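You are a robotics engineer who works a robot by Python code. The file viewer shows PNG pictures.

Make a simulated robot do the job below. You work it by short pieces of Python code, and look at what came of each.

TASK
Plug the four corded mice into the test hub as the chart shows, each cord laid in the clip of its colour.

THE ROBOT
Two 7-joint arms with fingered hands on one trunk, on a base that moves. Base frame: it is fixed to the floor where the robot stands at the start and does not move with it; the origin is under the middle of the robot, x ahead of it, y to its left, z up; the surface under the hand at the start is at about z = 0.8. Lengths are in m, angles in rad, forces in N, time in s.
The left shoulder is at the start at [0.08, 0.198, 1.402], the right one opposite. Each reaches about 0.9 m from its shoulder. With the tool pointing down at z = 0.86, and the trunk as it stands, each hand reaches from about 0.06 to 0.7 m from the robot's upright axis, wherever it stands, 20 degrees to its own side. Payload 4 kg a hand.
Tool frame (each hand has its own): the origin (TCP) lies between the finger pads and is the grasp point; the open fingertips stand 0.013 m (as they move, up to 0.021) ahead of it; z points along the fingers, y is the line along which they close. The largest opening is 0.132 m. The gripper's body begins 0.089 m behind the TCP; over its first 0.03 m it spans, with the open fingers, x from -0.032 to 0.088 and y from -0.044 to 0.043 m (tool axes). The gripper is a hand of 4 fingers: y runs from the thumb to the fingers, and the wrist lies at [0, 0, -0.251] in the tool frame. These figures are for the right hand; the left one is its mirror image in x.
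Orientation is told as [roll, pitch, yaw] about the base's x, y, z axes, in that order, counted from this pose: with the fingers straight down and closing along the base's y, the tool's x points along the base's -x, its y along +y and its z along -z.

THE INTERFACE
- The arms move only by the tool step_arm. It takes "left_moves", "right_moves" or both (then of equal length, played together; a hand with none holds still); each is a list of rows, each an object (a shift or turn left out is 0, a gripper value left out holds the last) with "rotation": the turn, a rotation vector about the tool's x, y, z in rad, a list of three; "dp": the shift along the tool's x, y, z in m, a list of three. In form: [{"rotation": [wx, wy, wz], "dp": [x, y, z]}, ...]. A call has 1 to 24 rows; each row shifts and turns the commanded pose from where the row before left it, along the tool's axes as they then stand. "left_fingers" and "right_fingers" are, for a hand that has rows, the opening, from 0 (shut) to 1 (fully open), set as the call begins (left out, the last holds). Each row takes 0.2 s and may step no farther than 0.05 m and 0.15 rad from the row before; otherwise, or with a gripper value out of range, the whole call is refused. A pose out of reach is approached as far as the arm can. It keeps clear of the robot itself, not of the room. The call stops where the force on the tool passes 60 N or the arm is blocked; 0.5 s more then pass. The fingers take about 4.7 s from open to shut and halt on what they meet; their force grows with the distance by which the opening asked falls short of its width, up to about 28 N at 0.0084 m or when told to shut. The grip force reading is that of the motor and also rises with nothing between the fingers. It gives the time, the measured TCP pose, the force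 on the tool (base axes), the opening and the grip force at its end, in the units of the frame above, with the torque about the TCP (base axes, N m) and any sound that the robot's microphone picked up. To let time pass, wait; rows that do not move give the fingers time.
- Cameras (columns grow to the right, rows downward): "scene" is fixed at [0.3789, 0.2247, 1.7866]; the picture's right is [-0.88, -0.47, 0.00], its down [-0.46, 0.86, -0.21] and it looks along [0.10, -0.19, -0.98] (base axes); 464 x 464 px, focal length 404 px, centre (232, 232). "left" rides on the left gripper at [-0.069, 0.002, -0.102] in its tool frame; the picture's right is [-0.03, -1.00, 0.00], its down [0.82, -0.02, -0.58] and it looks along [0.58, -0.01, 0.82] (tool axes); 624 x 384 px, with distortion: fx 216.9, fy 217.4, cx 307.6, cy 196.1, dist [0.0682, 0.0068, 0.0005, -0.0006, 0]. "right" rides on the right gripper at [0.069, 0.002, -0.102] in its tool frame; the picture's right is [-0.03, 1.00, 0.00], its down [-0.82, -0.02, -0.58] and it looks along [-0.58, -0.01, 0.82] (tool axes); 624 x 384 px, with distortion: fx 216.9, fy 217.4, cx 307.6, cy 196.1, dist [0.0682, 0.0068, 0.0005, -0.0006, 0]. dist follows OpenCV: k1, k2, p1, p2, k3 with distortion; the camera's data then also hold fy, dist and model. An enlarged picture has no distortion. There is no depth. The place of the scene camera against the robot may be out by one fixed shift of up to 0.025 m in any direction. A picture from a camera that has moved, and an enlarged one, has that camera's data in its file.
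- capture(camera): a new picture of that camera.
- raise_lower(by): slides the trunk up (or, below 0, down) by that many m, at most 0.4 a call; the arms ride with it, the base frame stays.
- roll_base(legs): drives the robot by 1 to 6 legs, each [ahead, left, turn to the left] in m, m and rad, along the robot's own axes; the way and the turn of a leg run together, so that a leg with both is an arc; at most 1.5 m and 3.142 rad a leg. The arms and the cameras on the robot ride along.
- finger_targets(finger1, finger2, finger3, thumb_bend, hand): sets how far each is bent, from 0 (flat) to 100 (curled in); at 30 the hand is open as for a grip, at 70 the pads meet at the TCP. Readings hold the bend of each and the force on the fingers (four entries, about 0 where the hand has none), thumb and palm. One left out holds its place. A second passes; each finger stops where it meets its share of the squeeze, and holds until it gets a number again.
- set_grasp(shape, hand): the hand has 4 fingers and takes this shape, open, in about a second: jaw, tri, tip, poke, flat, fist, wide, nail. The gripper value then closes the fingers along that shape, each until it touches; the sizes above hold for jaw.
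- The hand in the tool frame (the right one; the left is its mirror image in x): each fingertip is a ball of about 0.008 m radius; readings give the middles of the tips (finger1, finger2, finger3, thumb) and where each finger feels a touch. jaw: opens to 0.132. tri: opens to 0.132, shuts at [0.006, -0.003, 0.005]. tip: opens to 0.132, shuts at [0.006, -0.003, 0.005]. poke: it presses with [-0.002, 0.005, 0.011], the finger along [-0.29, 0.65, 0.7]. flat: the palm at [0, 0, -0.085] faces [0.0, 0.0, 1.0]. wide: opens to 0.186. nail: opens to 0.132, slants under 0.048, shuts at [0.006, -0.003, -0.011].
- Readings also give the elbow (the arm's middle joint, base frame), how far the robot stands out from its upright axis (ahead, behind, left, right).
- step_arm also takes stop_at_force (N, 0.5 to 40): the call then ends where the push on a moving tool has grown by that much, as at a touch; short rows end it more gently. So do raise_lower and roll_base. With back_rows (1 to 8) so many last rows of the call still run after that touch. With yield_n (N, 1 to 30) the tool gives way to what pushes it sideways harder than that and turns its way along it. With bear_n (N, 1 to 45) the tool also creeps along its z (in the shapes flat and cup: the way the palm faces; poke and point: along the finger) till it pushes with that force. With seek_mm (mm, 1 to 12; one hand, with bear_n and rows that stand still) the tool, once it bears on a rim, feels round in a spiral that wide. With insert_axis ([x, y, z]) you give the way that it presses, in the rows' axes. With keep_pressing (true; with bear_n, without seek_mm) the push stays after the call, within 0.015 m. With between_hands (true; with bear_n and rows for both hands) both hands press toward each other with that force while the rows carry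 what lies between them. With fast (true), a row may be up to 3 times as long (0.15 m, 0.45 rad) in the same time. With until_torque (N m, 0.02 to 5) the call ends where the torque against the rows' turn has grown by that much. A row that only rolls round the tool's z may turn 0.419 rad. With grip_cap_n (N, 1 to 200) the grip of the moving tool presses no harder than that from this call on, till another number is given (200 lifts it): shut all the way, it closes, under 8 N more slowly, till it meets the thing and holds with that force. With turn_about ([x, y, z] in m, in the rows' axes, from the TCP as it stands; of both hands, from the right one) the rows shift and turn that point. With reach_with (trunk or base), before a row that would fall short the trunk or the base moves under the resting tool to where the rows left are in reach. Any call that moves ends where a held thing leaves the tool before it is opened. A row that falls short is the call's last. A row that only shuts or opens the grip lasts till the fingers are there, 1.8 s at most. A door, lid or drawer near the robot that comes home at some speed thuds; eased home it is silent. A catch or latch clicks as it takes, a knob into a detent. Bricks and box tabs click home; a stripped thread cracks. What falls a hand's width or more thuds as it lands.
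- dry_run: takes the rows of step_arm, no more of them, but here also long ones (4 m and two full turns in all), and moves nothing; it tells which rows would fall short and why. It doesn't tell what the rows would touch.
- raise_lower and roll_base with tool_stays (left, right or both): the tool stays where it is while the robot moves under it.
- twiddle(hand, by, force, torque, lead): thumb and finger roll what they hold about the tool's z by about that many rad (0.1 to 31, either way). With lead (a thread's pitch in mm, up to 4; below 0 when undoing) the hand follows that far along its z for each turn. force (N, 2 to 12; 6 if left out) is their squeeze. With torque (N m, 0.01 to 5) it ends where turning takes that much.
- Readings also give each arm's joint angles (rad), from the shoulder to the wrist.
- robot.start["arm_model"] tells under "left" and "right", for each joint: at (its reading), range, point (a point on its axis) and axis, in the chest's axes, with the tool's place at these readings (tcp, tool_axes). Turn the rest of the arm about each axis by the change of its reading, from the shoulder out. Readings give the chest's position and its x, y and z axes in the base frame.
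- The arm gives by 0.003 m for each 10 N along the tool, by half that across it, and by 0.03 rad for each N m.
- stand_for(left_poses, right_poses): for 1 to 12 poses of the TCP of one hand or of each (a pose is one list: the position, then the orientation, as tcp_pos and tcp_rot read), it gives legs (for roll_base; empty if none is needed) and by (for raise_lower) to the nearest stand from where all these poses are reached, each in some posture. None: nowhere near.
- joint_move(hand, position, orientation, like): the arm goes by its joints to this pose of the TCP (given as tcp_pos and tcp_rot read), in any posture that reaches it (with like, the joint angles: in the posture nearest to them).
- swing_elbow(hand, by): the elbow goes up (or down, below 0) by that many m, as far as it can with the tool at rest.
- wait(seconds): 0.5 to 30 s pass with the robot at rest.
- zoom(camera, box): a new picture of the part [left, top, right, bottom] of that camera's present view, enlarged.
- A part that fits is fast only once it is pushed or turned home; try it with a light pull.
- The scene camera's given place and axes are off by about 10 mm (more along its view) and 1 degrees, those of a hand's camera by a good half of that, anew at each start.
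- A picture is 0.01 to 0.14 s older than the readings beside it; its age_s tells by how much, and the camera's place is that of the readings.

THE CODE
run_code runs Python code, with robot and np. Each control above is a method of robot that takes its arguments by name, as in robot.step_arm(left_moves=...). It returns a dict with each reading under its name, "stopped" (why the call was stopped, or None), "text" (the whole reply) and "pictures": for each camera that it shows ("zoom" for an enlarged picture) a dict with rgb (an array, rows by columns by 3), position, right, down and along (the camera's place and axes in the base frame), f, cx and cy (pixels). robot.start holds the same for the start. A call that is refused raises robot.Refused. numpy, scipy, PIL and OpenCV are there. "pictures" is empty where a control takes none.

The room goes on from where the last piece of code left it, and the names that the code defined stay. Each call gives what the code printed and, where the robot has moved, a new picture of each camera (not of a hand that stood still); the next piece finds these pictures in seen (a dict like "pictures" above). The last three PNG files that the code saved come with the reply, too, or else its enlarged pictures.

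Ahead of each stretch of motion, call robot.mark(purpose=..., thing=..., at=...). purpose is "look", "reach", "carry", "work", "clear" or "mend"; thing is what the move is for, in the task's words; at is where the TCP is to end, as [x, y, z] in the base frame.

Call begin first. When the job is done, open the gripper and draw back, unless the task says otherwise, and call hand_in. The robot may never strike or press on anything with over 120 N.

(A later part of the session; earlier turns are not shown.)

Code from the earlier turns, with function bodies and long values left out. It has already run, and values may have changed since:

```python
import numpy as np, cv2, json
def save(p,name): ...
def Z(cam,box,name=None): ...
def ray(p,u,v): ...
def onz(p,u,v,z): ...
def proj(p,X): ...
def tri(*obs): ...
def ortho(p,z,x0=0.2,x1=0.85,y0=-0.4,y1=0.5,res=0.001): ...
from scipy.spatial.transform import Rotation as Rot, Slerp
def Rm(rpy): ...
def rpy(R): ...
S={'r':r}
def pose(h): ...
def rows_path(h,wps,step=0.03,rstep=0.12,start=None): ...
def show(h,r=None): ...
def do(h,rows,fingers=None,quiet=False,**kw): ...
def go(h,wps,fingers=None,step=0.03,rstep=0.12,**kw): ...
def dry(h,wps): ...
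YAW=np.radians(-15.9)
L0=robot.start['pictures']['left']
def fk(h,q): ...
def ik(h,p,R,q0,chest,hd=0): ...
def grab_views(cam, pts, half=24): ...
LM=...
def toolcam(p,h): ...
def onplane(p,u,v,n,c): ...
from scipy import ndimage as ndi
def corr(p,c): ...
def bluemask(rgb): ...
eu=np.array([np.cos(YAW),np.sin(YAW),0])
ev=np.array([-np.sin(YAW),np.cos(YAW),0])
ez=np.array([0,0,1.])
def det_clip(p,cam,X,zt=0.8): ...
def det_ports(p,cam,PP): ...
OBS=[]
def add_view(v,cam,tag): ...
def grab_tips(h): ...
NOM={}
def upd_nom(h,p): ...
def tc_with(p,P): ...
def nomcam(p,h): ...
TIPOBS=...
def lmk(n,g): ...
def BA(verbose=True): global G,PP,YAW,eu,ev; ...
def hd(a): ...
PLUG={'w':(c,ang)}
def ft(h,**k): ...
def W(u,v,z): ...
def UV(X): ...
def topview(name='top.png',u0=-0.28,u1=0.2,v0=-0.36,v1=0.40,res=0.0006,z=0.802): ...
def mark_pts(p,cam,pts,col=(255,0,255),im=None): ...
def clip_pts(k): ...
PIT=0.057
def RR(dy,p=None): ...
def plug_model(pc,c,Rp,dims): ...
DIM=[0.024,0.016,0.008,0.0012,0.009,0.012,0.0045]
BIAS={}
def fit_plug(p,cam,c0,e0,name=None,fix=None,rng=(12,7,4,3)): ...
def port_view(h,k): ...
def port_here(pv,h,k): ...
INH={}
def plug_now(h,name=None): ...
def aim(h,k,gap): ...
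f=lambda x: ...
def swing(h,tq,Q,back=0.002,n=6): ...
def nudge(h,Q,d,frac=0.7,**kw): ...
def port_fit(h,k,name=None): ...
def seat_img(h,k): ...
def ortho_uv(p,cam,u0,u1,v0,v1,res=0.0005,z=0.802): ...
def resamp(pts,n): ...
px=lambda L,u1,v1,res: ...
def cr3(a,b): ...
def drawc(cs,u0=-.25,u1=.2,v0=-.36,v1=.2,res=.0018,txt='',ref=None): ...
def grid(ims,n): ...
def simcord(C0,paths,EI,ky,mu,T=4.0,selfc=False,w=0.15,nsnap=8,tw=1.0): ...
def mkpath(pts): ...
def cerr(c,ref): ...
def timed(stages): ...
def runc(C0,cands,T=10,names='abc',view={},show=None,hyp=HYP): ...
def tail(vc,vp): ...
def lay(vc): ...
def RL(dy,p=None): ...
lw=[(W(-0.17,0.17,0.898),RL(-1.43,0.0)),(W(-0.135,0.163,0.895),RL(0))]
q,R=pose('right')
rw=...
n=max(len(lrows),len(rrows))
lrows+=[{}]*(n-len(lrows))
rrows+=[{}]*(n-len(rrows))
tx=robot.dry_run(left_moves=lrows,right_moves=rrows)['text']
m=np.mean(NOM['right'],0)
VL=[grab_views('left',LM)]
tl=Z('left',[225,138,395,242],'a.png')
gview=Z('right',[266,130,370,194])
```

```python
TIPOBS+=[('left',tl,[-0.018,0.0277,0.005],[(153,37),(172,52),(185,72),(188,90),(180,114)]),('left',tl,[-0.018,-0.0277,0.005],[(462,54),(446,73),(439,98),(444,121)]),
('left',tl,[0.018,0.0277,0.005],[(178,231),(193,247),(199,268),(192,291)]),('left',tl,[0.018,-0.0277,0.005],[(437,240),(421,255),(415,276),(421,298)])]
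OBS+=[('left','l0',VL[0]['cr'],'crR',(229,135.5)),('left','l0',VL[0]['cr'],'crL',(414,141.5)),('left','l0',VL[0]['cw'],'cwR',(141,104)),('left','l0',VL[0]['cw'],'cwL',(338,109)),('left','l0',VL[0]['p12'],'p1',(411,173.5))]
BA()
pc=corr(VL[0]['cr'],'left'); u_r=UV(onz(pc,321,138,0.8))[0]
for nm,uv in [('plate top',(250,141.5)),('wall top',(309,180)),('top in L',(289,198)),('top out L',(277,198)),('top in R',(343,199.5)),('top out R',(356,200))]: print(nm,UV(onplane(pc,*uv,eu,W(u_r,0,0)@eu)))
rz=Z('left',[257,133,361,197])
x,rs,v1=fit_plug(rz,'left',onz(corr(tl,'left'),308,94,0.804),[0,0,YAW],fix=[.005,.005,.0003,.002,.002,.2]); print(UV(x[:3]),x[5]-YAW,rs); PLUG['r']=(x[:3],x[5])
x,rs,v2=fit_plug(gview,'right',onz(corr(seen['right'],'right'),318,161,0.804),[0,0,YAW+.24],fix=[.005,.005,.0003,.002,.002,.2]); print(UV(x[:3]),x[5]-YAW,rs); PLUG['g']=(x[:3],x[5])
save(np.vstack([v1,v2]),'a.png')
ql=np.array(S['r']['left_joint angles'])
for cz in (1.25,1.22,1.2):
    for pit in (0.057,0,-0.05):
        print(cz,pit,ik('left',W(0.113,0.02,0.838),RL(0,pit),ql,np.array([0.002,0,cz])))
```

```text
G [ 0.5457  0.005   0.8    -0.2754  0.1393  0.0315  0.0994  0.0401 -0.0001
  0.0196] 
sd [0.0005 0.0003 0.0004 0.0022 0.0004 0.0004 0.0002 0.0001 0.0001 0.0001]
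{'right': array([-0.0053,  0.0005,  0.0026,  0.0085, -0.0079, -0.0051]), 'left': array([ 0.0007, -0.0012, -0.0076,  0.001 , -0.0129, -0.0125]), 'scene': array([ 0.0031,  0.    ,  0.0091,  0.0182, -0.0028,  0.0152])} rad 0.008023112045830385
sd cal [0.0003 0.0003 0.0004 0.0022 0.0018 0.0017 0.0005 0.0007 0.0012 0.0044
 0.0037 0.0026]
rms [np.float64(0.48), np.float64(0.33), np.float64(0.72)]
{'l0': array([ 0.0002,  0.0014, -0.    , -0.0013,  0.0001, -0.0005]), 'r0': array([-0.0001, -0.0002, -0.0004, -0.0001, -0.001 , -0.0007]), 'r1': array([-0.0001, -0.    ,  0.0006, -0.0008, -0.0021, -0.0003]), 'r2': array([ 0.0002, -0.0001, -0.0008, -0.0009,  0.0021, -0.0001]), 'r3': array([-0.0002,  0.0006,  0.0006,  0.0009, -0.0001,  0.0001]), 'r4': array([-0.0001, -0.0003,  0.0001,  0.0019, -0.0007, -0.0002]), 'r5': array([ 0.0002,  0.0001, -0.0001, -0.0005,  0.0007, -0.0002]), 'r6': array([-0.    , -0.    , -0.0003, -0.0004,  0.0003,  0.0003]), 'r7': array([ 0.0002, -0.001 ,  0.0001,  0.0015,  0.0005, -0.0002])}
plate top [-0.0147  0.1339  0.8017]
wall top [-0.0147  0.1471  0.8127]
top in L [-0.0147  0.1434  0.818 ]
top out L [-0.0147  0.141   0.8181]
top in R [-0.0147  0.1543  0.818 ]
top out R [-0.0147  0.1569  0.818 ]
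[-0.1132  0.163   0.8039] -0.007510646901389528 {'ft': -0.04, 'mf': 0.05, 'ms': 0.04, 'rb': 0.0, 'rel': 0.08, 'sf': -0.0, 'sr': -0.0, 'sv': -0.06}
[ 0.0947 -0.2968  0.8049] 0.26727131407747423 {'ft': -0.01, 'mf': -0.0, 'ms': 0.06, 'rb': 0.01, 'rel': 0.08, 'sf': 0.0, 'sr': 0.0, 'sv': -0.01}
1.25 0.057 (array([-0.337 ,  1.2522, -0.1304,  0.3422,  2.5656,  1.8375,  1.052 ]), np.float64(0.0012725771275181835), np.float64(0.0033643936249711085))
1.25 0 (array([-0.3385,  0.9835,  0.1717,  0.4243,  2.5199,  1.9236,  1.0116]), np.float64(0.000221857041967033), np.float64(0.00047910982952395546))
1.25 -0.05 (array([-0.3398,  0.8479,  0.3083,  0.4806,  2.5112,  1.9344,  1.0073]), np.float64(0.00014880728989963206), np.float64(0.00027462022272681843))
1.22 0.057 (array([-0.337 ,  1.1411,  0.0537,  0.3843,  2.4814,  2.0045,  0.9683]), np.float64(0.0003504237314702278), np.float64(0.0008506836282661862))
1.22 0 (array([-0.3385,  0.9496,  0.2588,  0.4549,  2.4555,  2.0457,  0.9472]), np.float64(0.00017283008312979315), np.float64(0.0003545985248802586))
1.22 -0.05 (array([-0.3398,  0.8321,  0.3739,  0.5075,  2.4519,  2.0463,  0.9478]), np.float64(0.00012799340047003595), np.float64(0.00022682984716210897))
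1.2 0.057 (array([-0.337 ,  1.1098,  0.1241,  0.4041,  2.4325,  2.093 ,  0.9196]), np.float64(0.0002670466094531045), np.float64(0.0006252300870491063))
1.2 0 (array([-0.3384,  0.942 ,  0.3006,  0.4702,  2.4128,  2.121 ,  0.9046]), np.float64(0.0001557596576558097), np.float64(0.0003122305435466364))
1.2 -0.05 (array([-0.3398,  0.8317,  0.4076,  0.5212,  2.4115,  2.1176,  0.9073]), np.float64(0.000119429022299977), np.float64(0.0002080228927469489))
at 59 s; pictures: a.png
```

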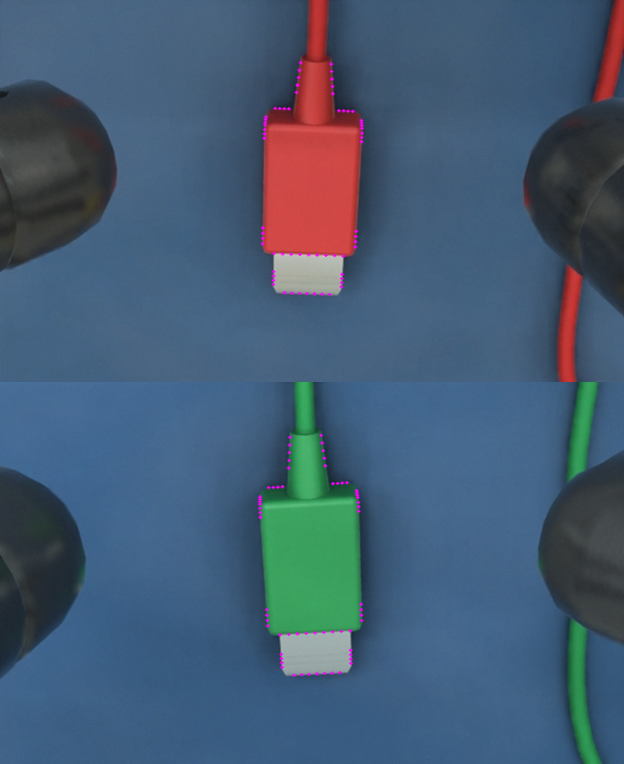

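```python
c,a=PLUG['r']; Q=RL(a-YAW,0.045); tgt=c-hd(a)*(0.018+0.0045); tgt[2]=0.828
robot.mark(purpose='reach',thing='red mouse plug',at=[tgt[0],tgt[1],0.814])
go('left',[(tgt+ez*0.02,Q,0.017),(tgt,Q,0.007),(tgt,Q)],fingers=0.19)
q,R=pose('left'); INH['left']=(R.T@(c-q),R.T@Rot.from_euler('z',a).as_matrix())
plug_now('left'); c,Rw,vis=plug_now('left')
VL.append(grab_views('left',LM)); add_view(VL[-1],'left','l1')
save(vis,'a.png')
```

```text
t 61.1 stopped None
  tcp_pos [0.4576, 0.1994, 0.8273]
  tcp_rot [0.0, -0.047, 2.863]
  force [-0.2, -0.2, -0.3]
  moment [-0.02, 0.03, -0.03]
  finger_gap 0.0261
  grip_force 0.1
  bend [62.0, 62.0, 62.0, 62.0]
  finger forces [0.0, 0.0, 0.0, 0.0, 0.0, 0.0]
  fingertips [[-0.0178, 0.0209, 0.0048], [0.0184, 0.0212, 0.0046], [0.0185, -0.0215, 0.0045], [-0.0177, -0.0205, 0.0056]]
  joint angles [-0.003, -0.414, 1.319, 0.984, 2.138, 2.506, 0.302]
  ["left joints allow a turn about the tool's z of: [3.491, -2.967]", 'chest position: [0.0026, -0.0004, 1.2473]']
plug [-0.1125  0.1631  0.8059] rpy [ 0.0026  0.0117 -0.0061] tip [-0.0915  0.1629  0.8056] in hand [ 0.0247 -0.      0.0221] res 0.06
plug [-0.1125  0.1631  0.8059] rpy [ 0.0013  0.0126 -0.0062] tip [-0.0915  0.1629  0.8057] in hand [ 0.0247 -0.      0.022 ] res 0.07
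l1 ['cgL', 'cgR', 'crL', 'crR']
at 61 s; pictures: scene, left, a.png
```

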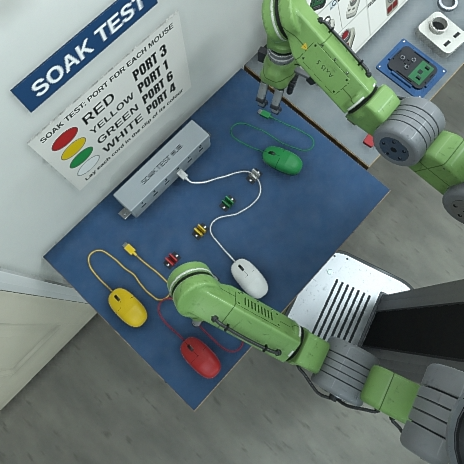

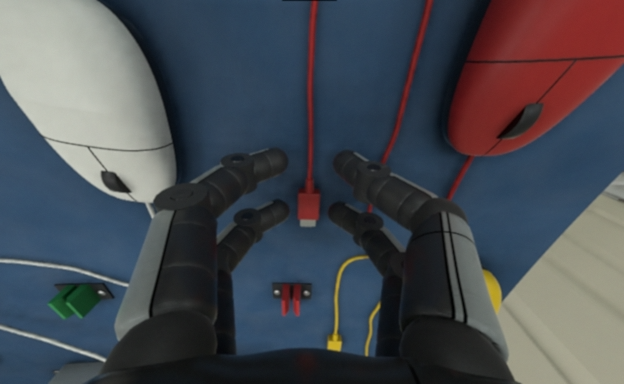

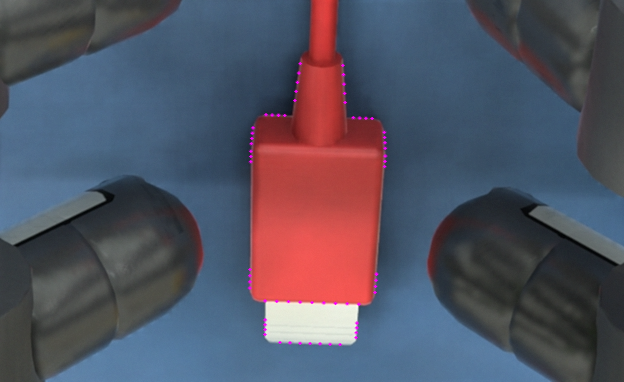

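```python
q,R=pose('left'); t1=q+eu*0.0017; t1[2]=0.8155
rows=rows_path('left',[(t1,None,0.004)])+[{}]*2
do('left',rows,bear_n=5)
INH['left']=(np.array([0.0225,0,0.0088]),INH['left'][1])
plug_now('left'); c,Rw,vis=plug_now('left','a.png')
```

```text
t 62.5 stopped None
  tcp_pos [0.4612, 0.2001, 0.8148]
  tcp_rot [-0.001, -0.04, 2.861]
  force [-1.6, -0.5, 7.5]
  moment [-0.05, -0.12, -0.06]
  finger_gap 0.0262
  grip_force 0.0
  bend [62.0, 63.0, 63.0, 62.0]
  finger forces [0.0, 3.7, 3.4, 0.0, 0.0, 0.0]
  fingertips [[-0.0178, 0.0209, 0.0048], [0.0179, 0.0203, 0.0053], [0.0187, -0.0205, 0.0055], [-0.0177, -0.0205, 0.0056]]
  joint angles [-0.003, -0.391, 1.257, 1.007, 2.176, 2.457, 0.339]
  ['left_mean force: [-2.45, 0.43, 8.64]', 'left_touch: [-, [0.0227, 0.0185, 0.0134], [0.0226, -0.0183, 0.0141], -]', 'right_mean force: [-0.07, 0.11, 0.35]', "left joints allow a turn about the tool's z of: [3.491, -2.967]", 'chest position: [0.0018, 0.0001, 1.2464]']
plug [-0.1132  0.1627  0.8047] rpy [-0.0025  0.0122 -0.0066] tip [-0.0922  0.1625  0.8045] in hand [0.0219 0.0004 0.01  ] res 0.05
plug [-0.1132  0.1627  0.8048] rpy [-0.0012  0.0137 -0.0065] tip [-0.0922  0.1625  0.8045] in hand [0.0219 0.0004 0.0099] res 0.07
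at 63 s; pictures: scene, left, a.png
```

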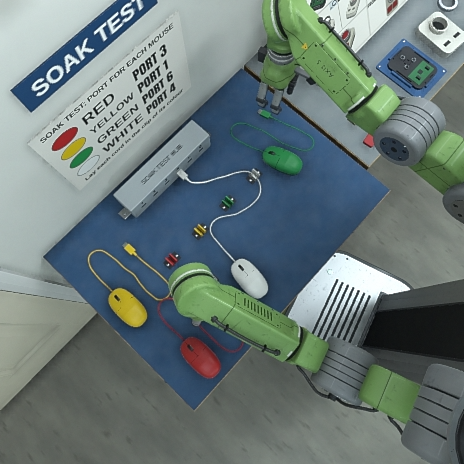

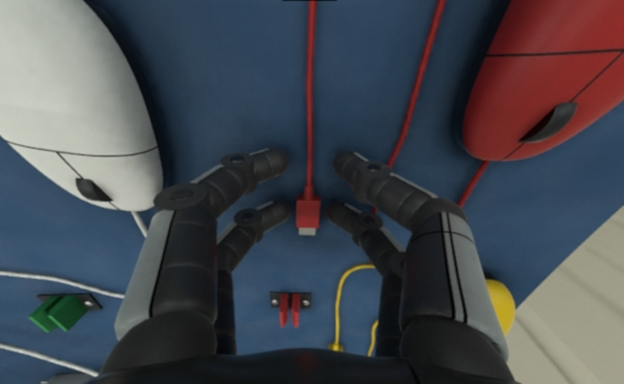

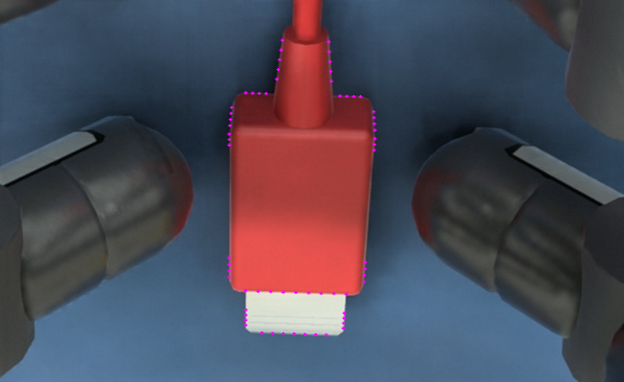

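```python
ft('left',finger2=74,finger3=74)
c,Rw,vis=plug_now('left','a.png')
tp=np.array(S['r']['left_fingertips'])
if 0.022<tp[1,1]-tp[2,1]<0.030:
    robot.mark(purpose='carry',thing='red mouse plug and cord, to the red clip',at=W(0.012,0.149,0.816).tolist())
    q,R=pose('left'); go('left',[(q+ez*0.012,None,0.004),(q+ez*0.03+eu*0.012-ev*0.003,None,0.008)])
    plug_now('left'); c,Rw,vis=plug_now('left','a.png')
```

```text
t 63.4 stopped None
  tcp_pos [0.4619, 0.1991, 0.8147]
  tcp_rot [-0.001, -0.04, 2.861]
  force [-0.3, 0.4, 6.1]
  moment [-0.02, -0.11, 0.02]
  finger_gap 0.0263
  grip_force 5.7
  bend [62.0, 67.0, 67.0, 62.0]
  finger forces [0.0, 5.5, 5.7, 0.0, 0.0, 0.0]
  fingertips [[-0.0178, 0.0209, 0.0048], [0.0177, 0.0146, 0.0038], [0.0182, -0.0146, 0.0044], [-0.0177, -0.0205, 0.0056]]
  joint angles [-0.003, -0.391, 1.255, 1.005, 2.178, 2.457, 0.339]
  ['left_mean force: [-0.82, 0.01, 5.49]', 'left_touch: [-, [0.021, 0.0102, 0.0083], [0.0207, -0.0105, 0.0091], -]', 'right_mean force: [-0.29, -0.02, 0.0]', 'chest position: [0.0022, 0.0001, 1.2464]']
plug [-0.1129  0.1632  0.8048] rpy [ 0.0008  0.0136 -0.0059] tip [-0.0919  0.1631  0.8045] in hand [0.0218 0.     0.0094] res 0.05
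t 65.1 stopped None
  tcp_pos [0.4705, 0.1934, 0.8403]
  tcp_rot [0.001, -0.047, 2.863]
  force [-0.4, -0.7, -0.7]
  moment [-0.02, 0.02, 0.01]
  finger_gap 0.0263
  grip_force 4.8
  bend [62.0, 67.0, 66.0, 62.0]
  finger forces [0.0, 4.5, 4.7, 0.1, 0.0, 0.0]
  fingertips [[-0.0178, 0.0209, 0.0048], [0.0182, 0.0134, 0.0051], [0.0172, -0.0141, 0.005], [-0.0177, -0.0205, 0.0056]]
  joint angles [-0.016, -0.36, 1.337, 0.93, 2.105, 2.548, 0.281]
  ['left_touch: [-, [0.0193, 0.0088, 0.0068], [0.0181, -0.0088, 0.0061], -]', "left joints allow a turn about the tool's z of: [3.491, -2.967]", 'chest position: [0.0027, -0.0005, 1.249]']
plug [-0.1004  0.1634  0.8283] rpy [ 0.0096 -0.0014 -0.0063] tip [-0.0794  0.1632  0.8284] in hand [ 0.0234 -0.0005  0.013 ] res 0.11
plug [-0.1003  0.1633  0.8282] rpy [ 0.0093 -0.0025 -0.006 ] tip [-0.0793  0.1632  0.8283] in hand [ 0.0234 -0.0005  0.0131] res 0.09
at 65 s; pictures: scene, left, a.png
```

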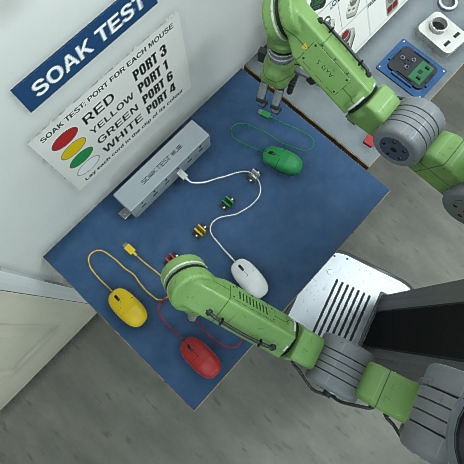

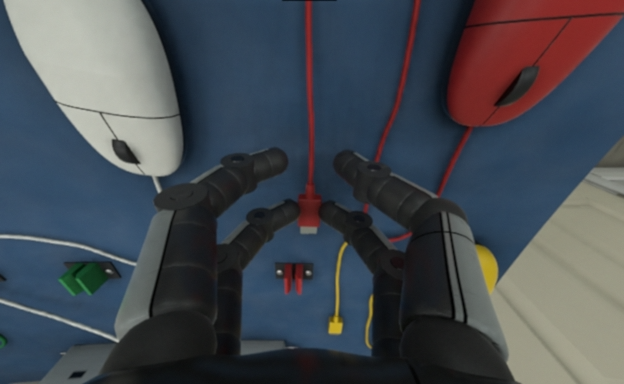

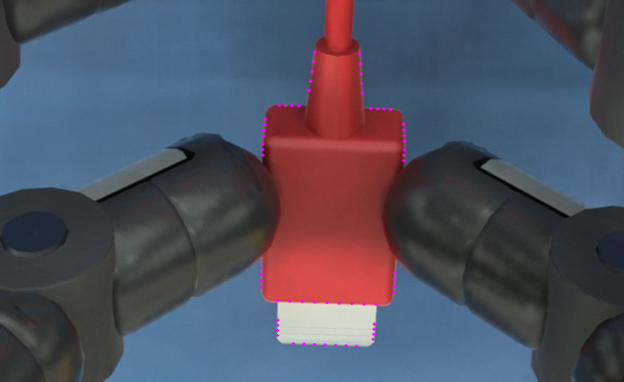

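```python
import inspect
_fit0=fit_plug
def fit_plug(p,cam,c0,e0,name=None,**k):
    p2=dict(p); a=(p['rgb']/255.)**2.2; p2['rgb']=(a/np.percentile(a,99.5)*255).astype(np.float32)
    x,rs,_=_fit0(p2,cam,c0,e0,None,**k)
    P,N,tg=plug_model(corr(p,cam),x[:3],Rot.from_euler('xyz',x[3:]).as_matrix(),DIM)
    vis=np.clip(p['rgb'].astype(float)*1.4,0,255).astype(np.uint8)
    for u,v in proj(corr(p,cam),P+N*np.array([BIAS.get(t,0) for t in tg])[:,None]): cv2.circle(vis,(int((u-.5)*8),int((v-.5)*8)),8,(255,0,255),-1,cv2.LINE_AA,3)
    if name: save(vis,name)
    return x,rs,vis
plug_now('left')
vr=UV(LM['cr'])[1]
go('left',[(W(-0.07,vr+0.002,0.843),RL(0,0.03),0.015),(W(-0.0225,vr,0.840),RL(0,0.015),0.01),(W(-0.0225,vr,0.840),None)])
plug_now('left'); c,Rw,vis=plug_now('left')
save(cv2.resize(vis,None,fx=2,fy=2,interpolation=cv2.INTER_CUBIC),'a.png')
topview('b.png',v0=-0.1);
```

```text
plug [-0.1008  0.1634  0.8289] rpy [ 0.0101  0.0062 -0.0051] tip [-0.0798  0.1632  0.8288] in hand [ 0.0229 -0.0005  0.0125] res 0.12
t 67.5 stopped None
  tcp_pos [0.5654, 0.1536, 0.8421]
  tcp_rot [0.0, -0.015, 2.861]
  force [0.7, 0.1, 0.4]
  moment [-0.02, -0.01, -0.04]
  finger_gap 0.0263
  grip_force 4.5
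  bend [62.0, 67.0, 66.0, 62.0]
  finger forces [0.1, 4.8, 4.8, 0.1, 0.1, 0.0]
  fingertips [[-0.0178, 0.0209, 0.0048], [0.0182, 0.0134, 0.0051], [0.0172, -0.0141, 0.005], [-0.0177, -0.0205, 0.0056]]
  joint angles [-0.093, 0.113, 0.998, 0.761, 2.22, 2.412, 0.466]
  ['left_touch: [-, [0.0174, 0.0077, 0.0069], [0.018, -0.0076, 0.0068], -]', "left joints allow a turn about the tool's z of: [3.665, -2.793]", 'chest position: [0.0031, -0.0006, 1.249]']
plug [-0.0001  0.147   0.8302] rpy [-0.0117 -0.0123 -0.0039] tip [0.0209 0.147  0.8305] in hand [ 0.0222 -0.0005  0.0115] res 0.1
plug [-0.0001  0.147   0.8303] rpy [-0.0128 -0.0127 -0.004 ] tip [0.0209 0.147  0.8305] in hand [ 0.0222 -0.0005  0.0115] res 0.11
at 68 s; pictures: scene, left, a.png, b.png
```

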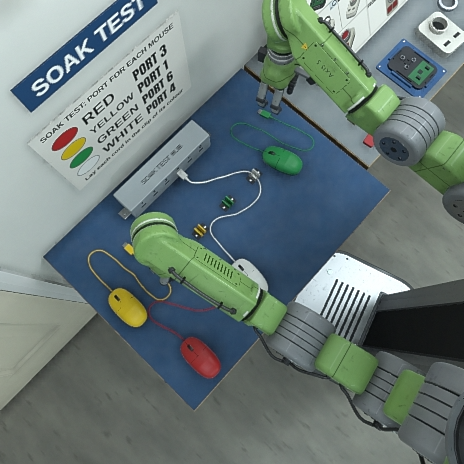

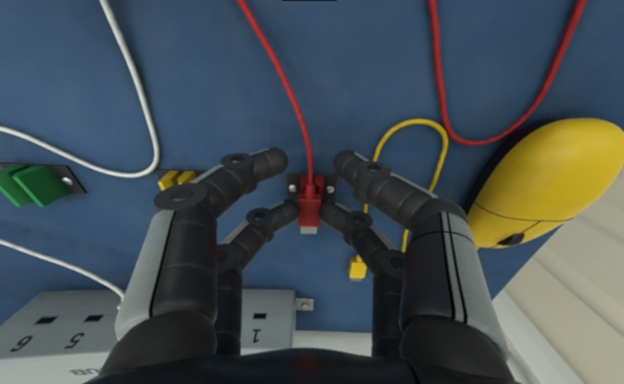

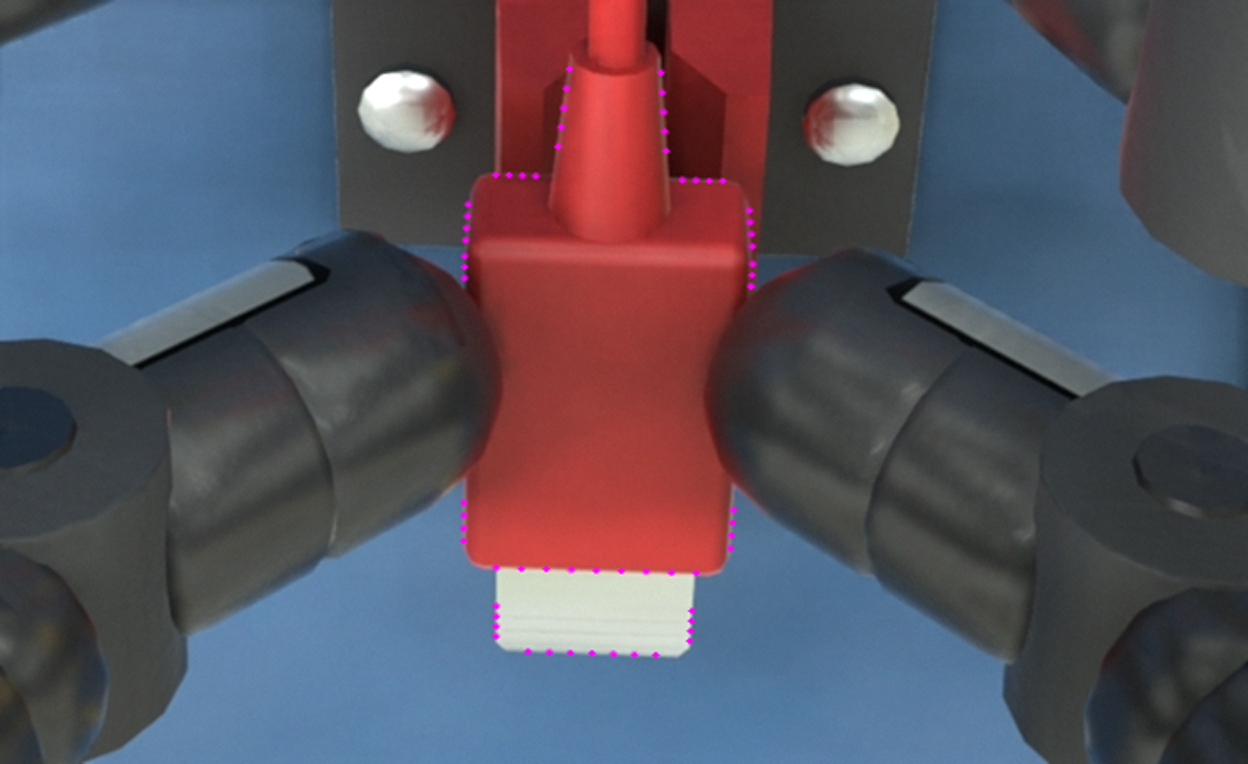

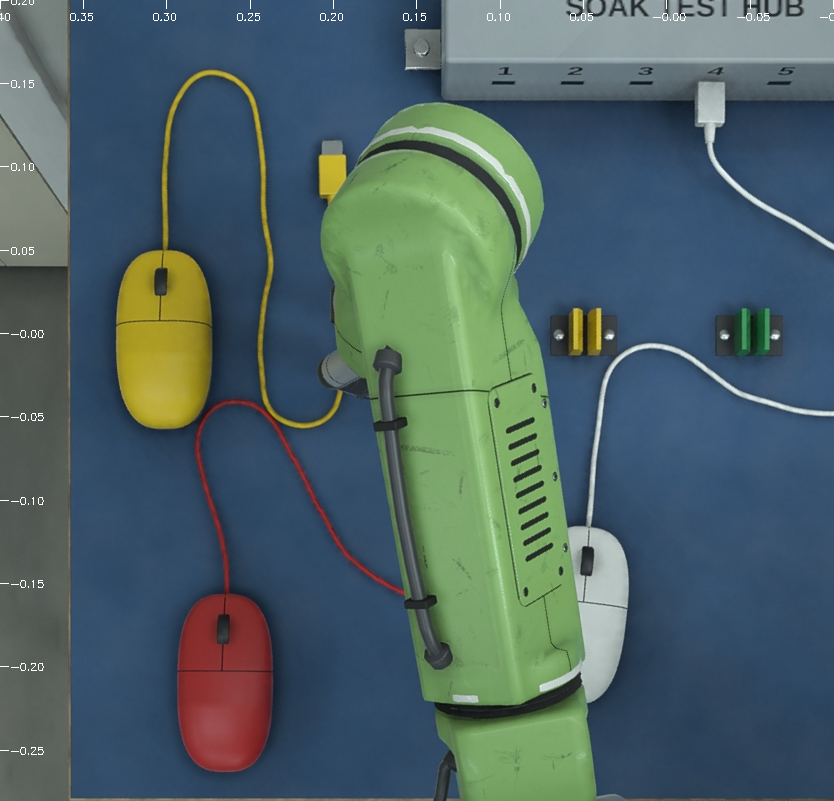

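```python
def clip_here(h,k):
    full=robot.capture(camera=h)['pictures'][h]; u,v=proj(corr(full,h),LM[k])[0]
    p=Z(h,[int(u-52),int(v-32),int(u+52),int(v+32)]); pc=corr(p,h); a=cv2.GaussianBlur(p['rgb'],(0,0),1).astype(float); out=[]
    for s in(1,-1):
        X=LM[k]+ev*s*0.015+ez*0.0017; c=proj(pc,X)[0]; rad=np.linalg.norm(proj(pc,X+ev*0.0032)[0]-c); best=None
        ang=np.linspace(0,2*np.pi,24,endpoint=False); g=a.max(2); du=np.stack([np.cos(ang),0.88*np.sin(ang)],1)*rad
        off=np.stack(np.meshgrid(np.arange(-26,27),np.arange(-26,27)),-1).reshape(-1,1,2)
        sm=lambda q: ndi.map_coordinates(g,[q[...,1]-.5,q[...,0]-.5],order=1)
        sc=np.clip(sm(c+off+du*.85)-sm(c+off+du*1.15),-10,45).mean(1); i=sc.argmax()
        out.append(UV(onz(pc,*(c+off[i,0]),0.8017))); print('screw',out[-1],sc[i].round(1))
    return np.mean(out,0),p
cc,p=clip_here('left','cr'); d=cc-UV(c); print(d)
save(Z('left',[400,100,480,150]),'c.png')
if abs(d[1])<0.004 and abs(d[0])<0.004:
    q,R=pose('left'); t1=q+eu*(d[0]+0.001)+ev*d[1]-ez*0.006
    robot.mark(purpose='work',thing='red mouse plug, seat it deeper in the fingers on the red clip',at=(t1-ez*0.007).tolist())
    go('left',[(t1,None,0.003),(t1-ez*0.011,None,0.0014)],stop_at_force=9)
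    INH['left']=(np.array([0.0222,0,0.007]),INH['left'][1])
    plug_now('left'); c,Rw,vis=plug_now('left')
    save(cv2.resize(vis,None,fx=2,fy=2,interpolation=cv2.INTER_CUBIC),'a.png')
```

```text
screw [-0.0002  0.1636  0.8017] 45.0
screw [-0.0005  0.1334  0.8017] 45.0
[-0.0002  0.0015 -0.0286]
t 70.2 stopped None
  tcp_pos [0.5683, 0.1536, 0.8273]
  tcp_rot [0.001, -0.007, 2.862]
  force [-1.1, -1.5, 7.2]
  moment [-0.08, -0.15, -0.03]
  finger_gap 0.0263
  grip_force 7.7
  bend [62.0, 67.0, 66.0, 62.0]
  finger forces [0.0, 8.0, 6.4, 0.0, 0.0, 0.0]
  fingertips [[-0.0178, 0.0209, 0.0048], [0.0182, 0.0134, 0.0051], [0.0172, -0.0141, 0.005], [-0.0177, -0.0205, 0.0056]]
  joint angles [-0.089, 0.131, 0.937, 0.778, 2.264, 2.353, 0.504]
  ['left_touch: [-, [0.0184, 0.0074, 0.0061], [0.0177, -0.0078, 0.0059], -]', "left joints allow a turn about the tool's z of: [3.665, -2.793]", 'chest position: [0.0012, -0.0009, 1.2473]']
plug [0.0016 0.1506 0.8234] rpy [ 0.0018  0.0025 -0.0003] tip [0.0226 0.1506 0.8233] in hand [ 0.0213 -0.0005  0.0058] res 0.15
plug [0.0017 0.1506 0.8233] rpy [ 0.0005  0.0011 -0.0006] tip [0.0227 0.1506 0.8233] in hand [ 0.0214 -0.0005  0.0059] res 0.16
at 70 s; pictures: scene, left, c.png, a.png
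```

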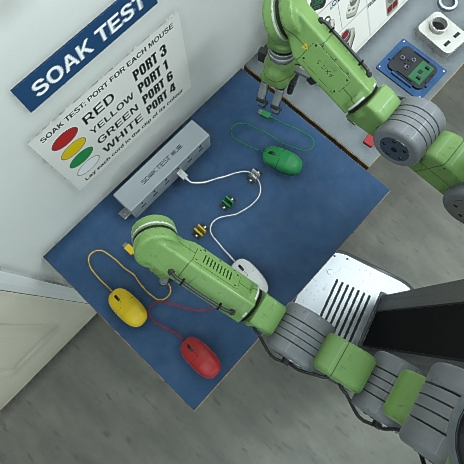

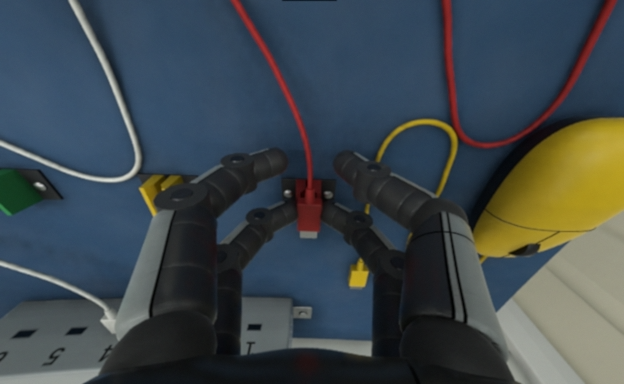

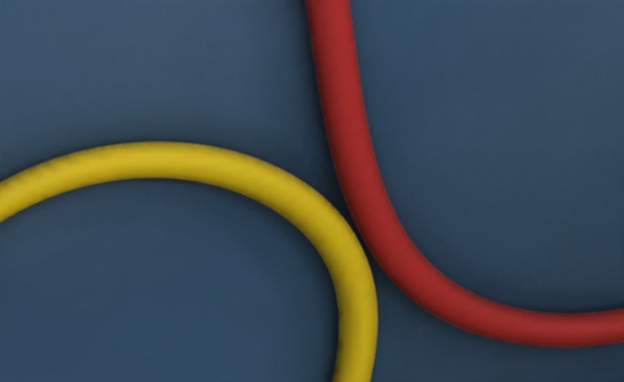

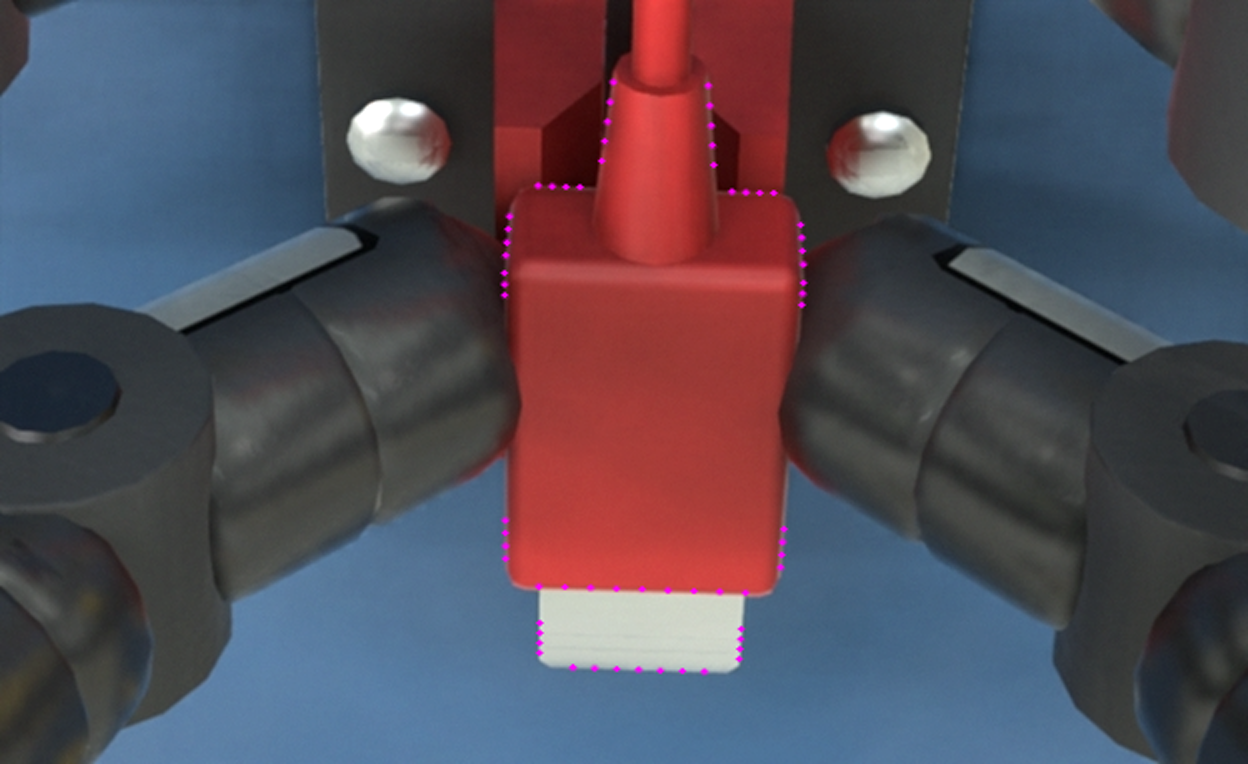

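```python
robot.mark(purpose='carry',thing='red cord, into the red clip',at=W(0.017,vr,0.816).tolist())
q,R=pose('left'); go('left',[(q+ez*0.008,None,0.004)],quiet=True)
ft('left',finger2=76,finger3=76)
go('left',[(W(-0.01,vr,0.834),RL(-0.04,0.03),0.007),(W(0.017,vr,0.832),RL(-0.10,0.045),0.007),(W(0.017,vr,0.832),None)],stop_at_force=4)
plug_now('left'); c,Rw,vis=plug_now('left'); cc,p=clip_here('left','cr')
zz=Z('left',[230,110,390,250],'a.png')
```

```text
t 71.9 stopped None
  tcp_pos [0.5679, 0.1538, 0.833]
  tcp_rot [0.0, -0.015, 2.865]
  force [0.2, -0.4, 0.2]
  moment [-0.01, 0.02, 0.03]
  finger_gap 0.0263
  grip_force 8.7
  bend [62.0, 67.0, 67.0, 62.0]
  finger forces [0.0, 8.5, 8.5, 0.1, 0.0, 0.0]
  fingertips [[-0.0178, 0.0209, 0.0048], [0.0178, 0.0129, 0.005], [0.0174, -0.0139, 0.0056], [-0.0177, -0.0205, 0.0056]]
  joint angles [-0.091, 0.127, 0.958, 0.77, 2.244, 2.379, 0.487]
  ['left_mean force: [-0.09, -0.09, 0.09]', 'left_touch: [-, [0.0185, 0.0075, 0.0049], [0.0181, -0.0081, 0.0049], -]', 'right_mean force: [-0.06, -0.03, -0.34]', 'chest position: [0.004, -0.0007, 1.2478]']
t 73.8 stopped None
  tcp_pos [0.6005, 0.1441, 0.831]
  tcp_rot [-0.001, -0.045, 2.766]
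  force [0.0, 0.3, 0.3]
  moment [0.01, 0.02, 0.03]
  finger_gap 0.0263
  grip_force 8.6
  bend [62.0, 67.0, 67.0, 62.0]
  finger forces [0.0, 8.5, 8.5, 0.0, 0.0, 0.0]
  fingertips [[-0.0178, 0.0209, 0.0048], [0.0178, 0.0129, 0.005], [0.0174, -0.0139, 0.0056], [-0.0177, -0.0205, 0.0056]]
  joint angles [-0.108, 0.349, 0.803, 0.634, 2.285, 2.304, 0.456]
  ['left_touch: [-, [0.0183, 0.0078, 0.005], [0.0181, -0.0078, 0.0048], -]', "left joints allow a turn about the tool's z of: [3.665, -2.793]", 'chest position: [0.0046, -0.0008, 1.2478]']
plug [0.0369 0.1473 0.8252] rpy [ 0.0075  0.0373 -0.0947] tip [0.0578 0.1453 0.8245] in hand [ 0.0215 -0.0004  0.007 ] res 0.09
plug [0.0368 0.1473 0.8253] rpy [ 0.0057  0.0374 -0.0951] tip [0.0577 0.1453 0.8245] in hand [ 0.0215 -0.0004  0.0069] res 0.08
screw [0.0005 0.1634 0.8017] 45.0
screw [0.0004 0.1334 0.8017] 26.7
at 74 s; pictures: scene, left, a.png
```

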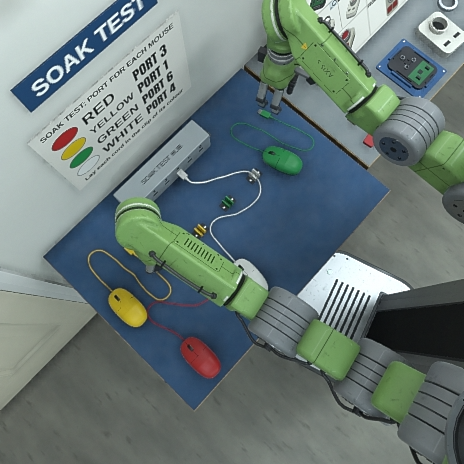

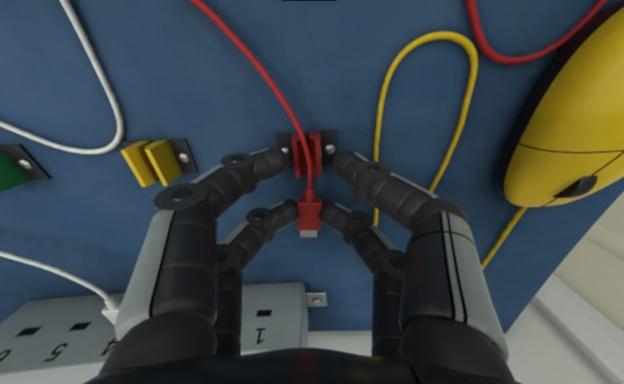

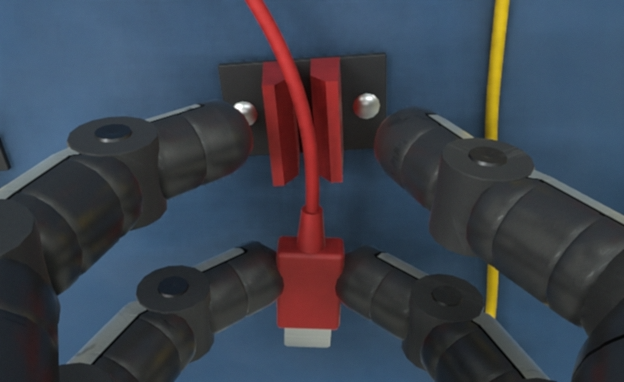

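```python
robot.mark(purpose='work',thing='red cord, into the red clip',at=W(0.017,vr,0.816).tolist())
q,R=pose('left'); t1=q+ev*0.0008-ez*0.005+eu*0.0005
go('left',[(t1,None,0.003),(t1-ez*0.0115,None,0.002)],stop_at_force=3)
zz=Z('left',[230,110,390,250],'a.png')
```

```text
t 75.6 stopped None
  tcp_pos [0.6031, 0.1436, 0.8162]
  tcp_rot [-0.003, -0.044, 2.766]
  force [-1.2, -1.2, 1.7]
  moment [-0.02, 0.05, -0.01]
  finger_gap 0.0263
  grip_force 9.2
  bend [62.0, 67.0, 67.0, 62.0]
  finger forces [1.2, 9.2, 8.4, 0.0, 0.0, 0.0]
  fingertips [[-0.0178, 0.0209, 0.0048], [0.0178, 0.0129, 0.005], [0.0174, -0.0139, 0.0056], [-0.0177, -0.0205, 0.0056]]
  joint angles [-0.105, 0.365, 0.747, 0.642, 2.321, 2.248, 0.49]
  ['left_touch: [[-0.0138, 0.0194, 0.0135], [0.0184, 0.0073, 0.005], [0.0181, -0.0077, 0.0049], -]', "left joints allow a turn about the tool's z of: [3.665, -2.618]", 'chest position: [0.0041, -0.0009, 1.2479]']
at 76 s; pictures: scene, left, a.png
```

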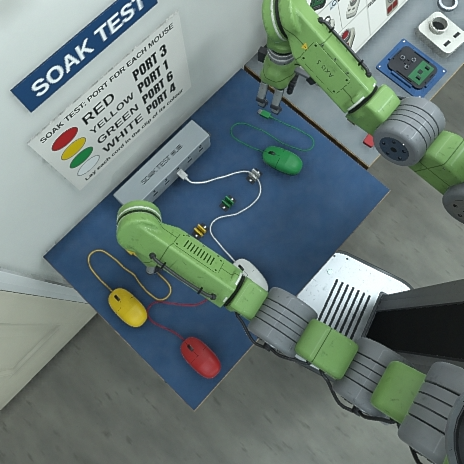

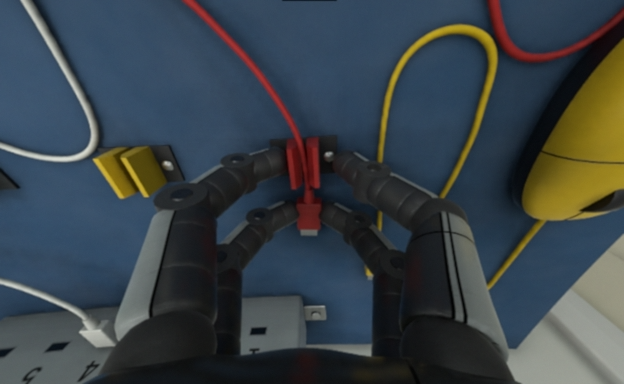

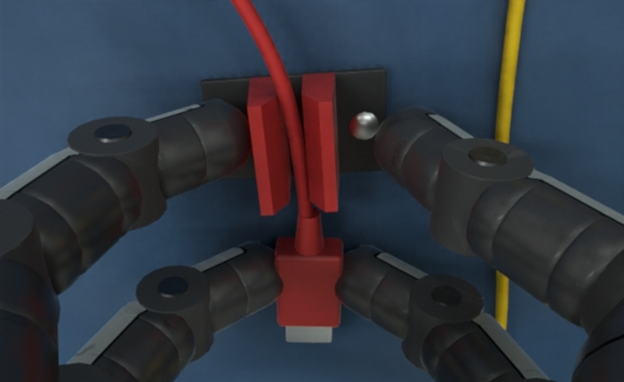

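```python
robot.mark(purpose='carry',thing='red mouse plug, to port 3',at=W(0.107,0.02,0.838).tolist())
go('left',[(W(0.024,vr,0.8168),RL(-0.09,0.04),0.005),(W(0.045,vr-0.002,0.8168),RL(-0.10,0.01),0.006),(W(0.066,vr-0.012,0.8172),RL(-0.3,0.01),0.007)],stop_at_force=4)
zz=Z('left',[190,0,400,130],'a.png')
topview('b.png',v0=-0.1);
```

```text
t 78.3 stopped None
  tcp_pos [0.645, 0.1191, 0.8158]
  tcp_rot [0.0, -0.01, 2.564]
  force [0.1, 0.3, 0.3]
  moment [-0.02, 0.01, 0.01]
  finger_gap 0.0264
  grip_force 9.0
  bend [62.0, 67.0, 67.0, 62.0]
  finger forces [0.0, 8.8, 8.9, 0.0, 0.0, 0.0]
  fingertips [[-0.0178, 0.0209, 0.0048], [0.0178, 0.0129, 0.005], [0.0174, -0.0139, 0.0056], [-0.0177, -0.0205, 0.0056]]
  joint angles [-0.138, 0.597, 0.548, 0.536, 2.435, 2.079, 0.426]
  ['left_touch: [-, [0.0182, 0.0089, 0.0047], [0.0181, -0.0078, 0.0055], -]', "left joints allow a turn about the tool's z of: [3.491, -2.618]", 'chest position: [0.0047, -0.0009, 1.2478]']
at 78 s; pictures: scene, left, a.png, b.png
```

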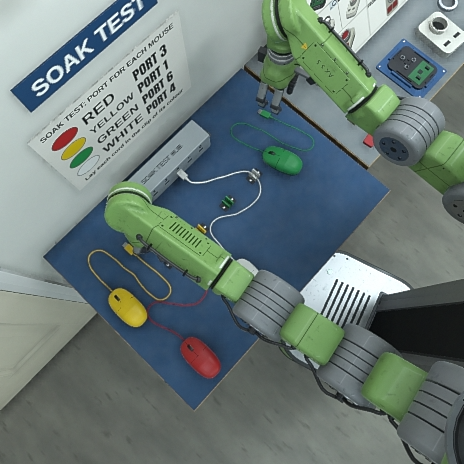

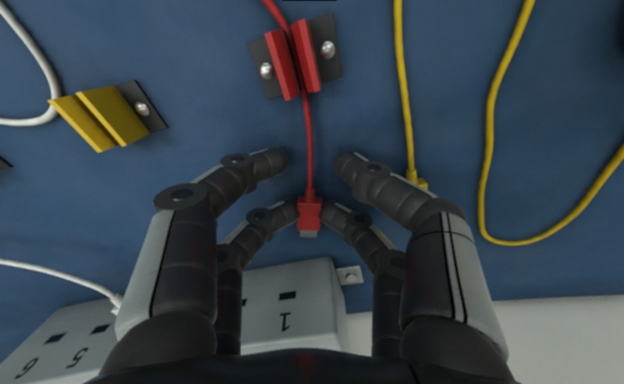

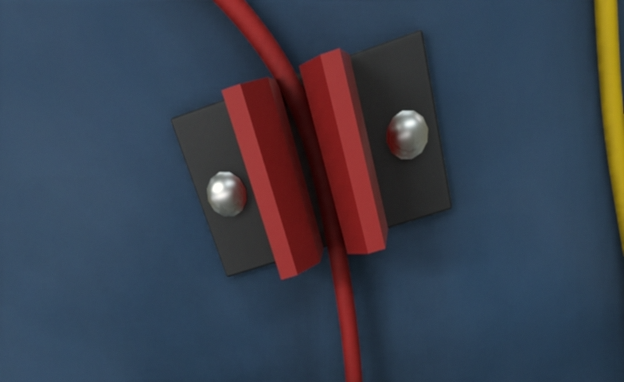

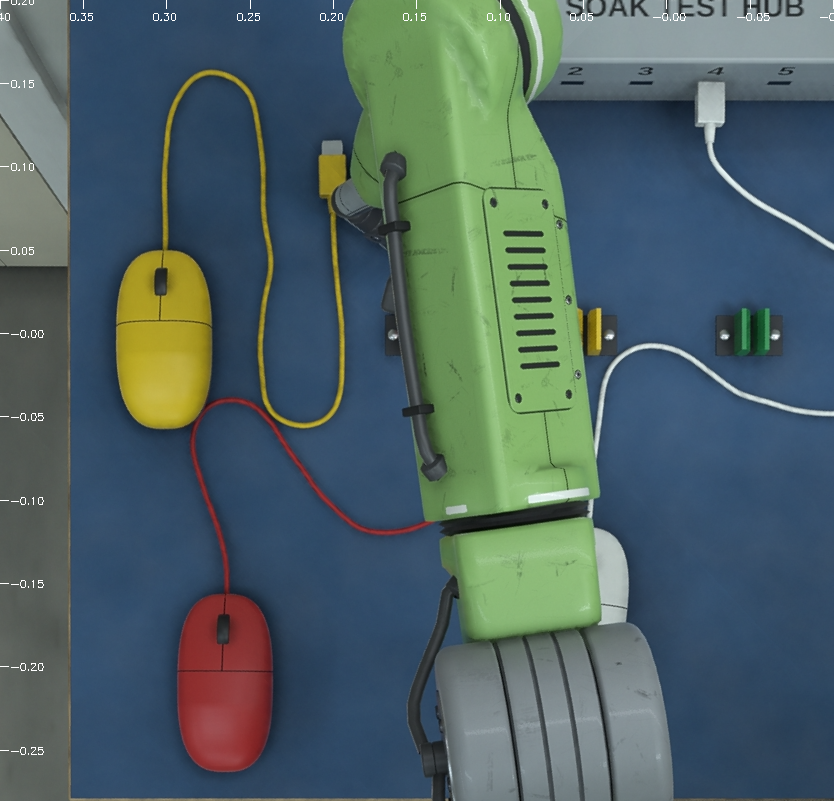

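```python
VL.append(grab_views('left',LM)); add_view({k:v for k,v in VL[-1].items() if k[0]=='p'},'left','l2')
go('left',[(W(0.08,0.115,0.8175),RL(-0.45,0.01),0.008),(W(0.084,0.085,0.8175),RL(-0.5,0.01),0.008),(W(0.084,0.05,0.818),RL(-0.35,0.01),0.008)],stop_at_force=4)
topview('b.png',v0=-0.1);
Z('left',[300,0,560,160],'a.png');
```

```text
l2 ['p1', 'p5']
t 82.4 stopped None
  tcp_pos [0.6419, 0.0311, 0.8181]
  tcp_rot [0.002, -0.013, 2.511]
  force [-0.1, 0.5, -0.4]
  moment [-0.02, -0.01, 0.0]
  finger_gap 0.0264
  grip_force 8.7
  bend [62.0, 67.0, 67.0, 62.0]
  finger forces [0.0, 8.8, 8.8, 0.0, 0.1, 0.0]
  fingertips [[-0.0178, 0.0209, 0.0048], [0.0178, 0.0129, 0.005], [0.0174, -0.0139, 0.0056], [-0.0177, -0.0205, 0.0056]]
  joint angles [-0.286, 0.714, 0.433, 0.499, 2.457, 2.035, 0.546]
  ['left_touch: [-, [0.0178, 0.0078, 0.0052], [0.0174, -0.0082, 0.005], -]', "left joints allow a turn about the tool's z of: [3.665, -2.443]", 'chest position: [0.0044, -0.001, 1.2477]']
at 83 s; pictures: scene, left, b.png, a.png
```

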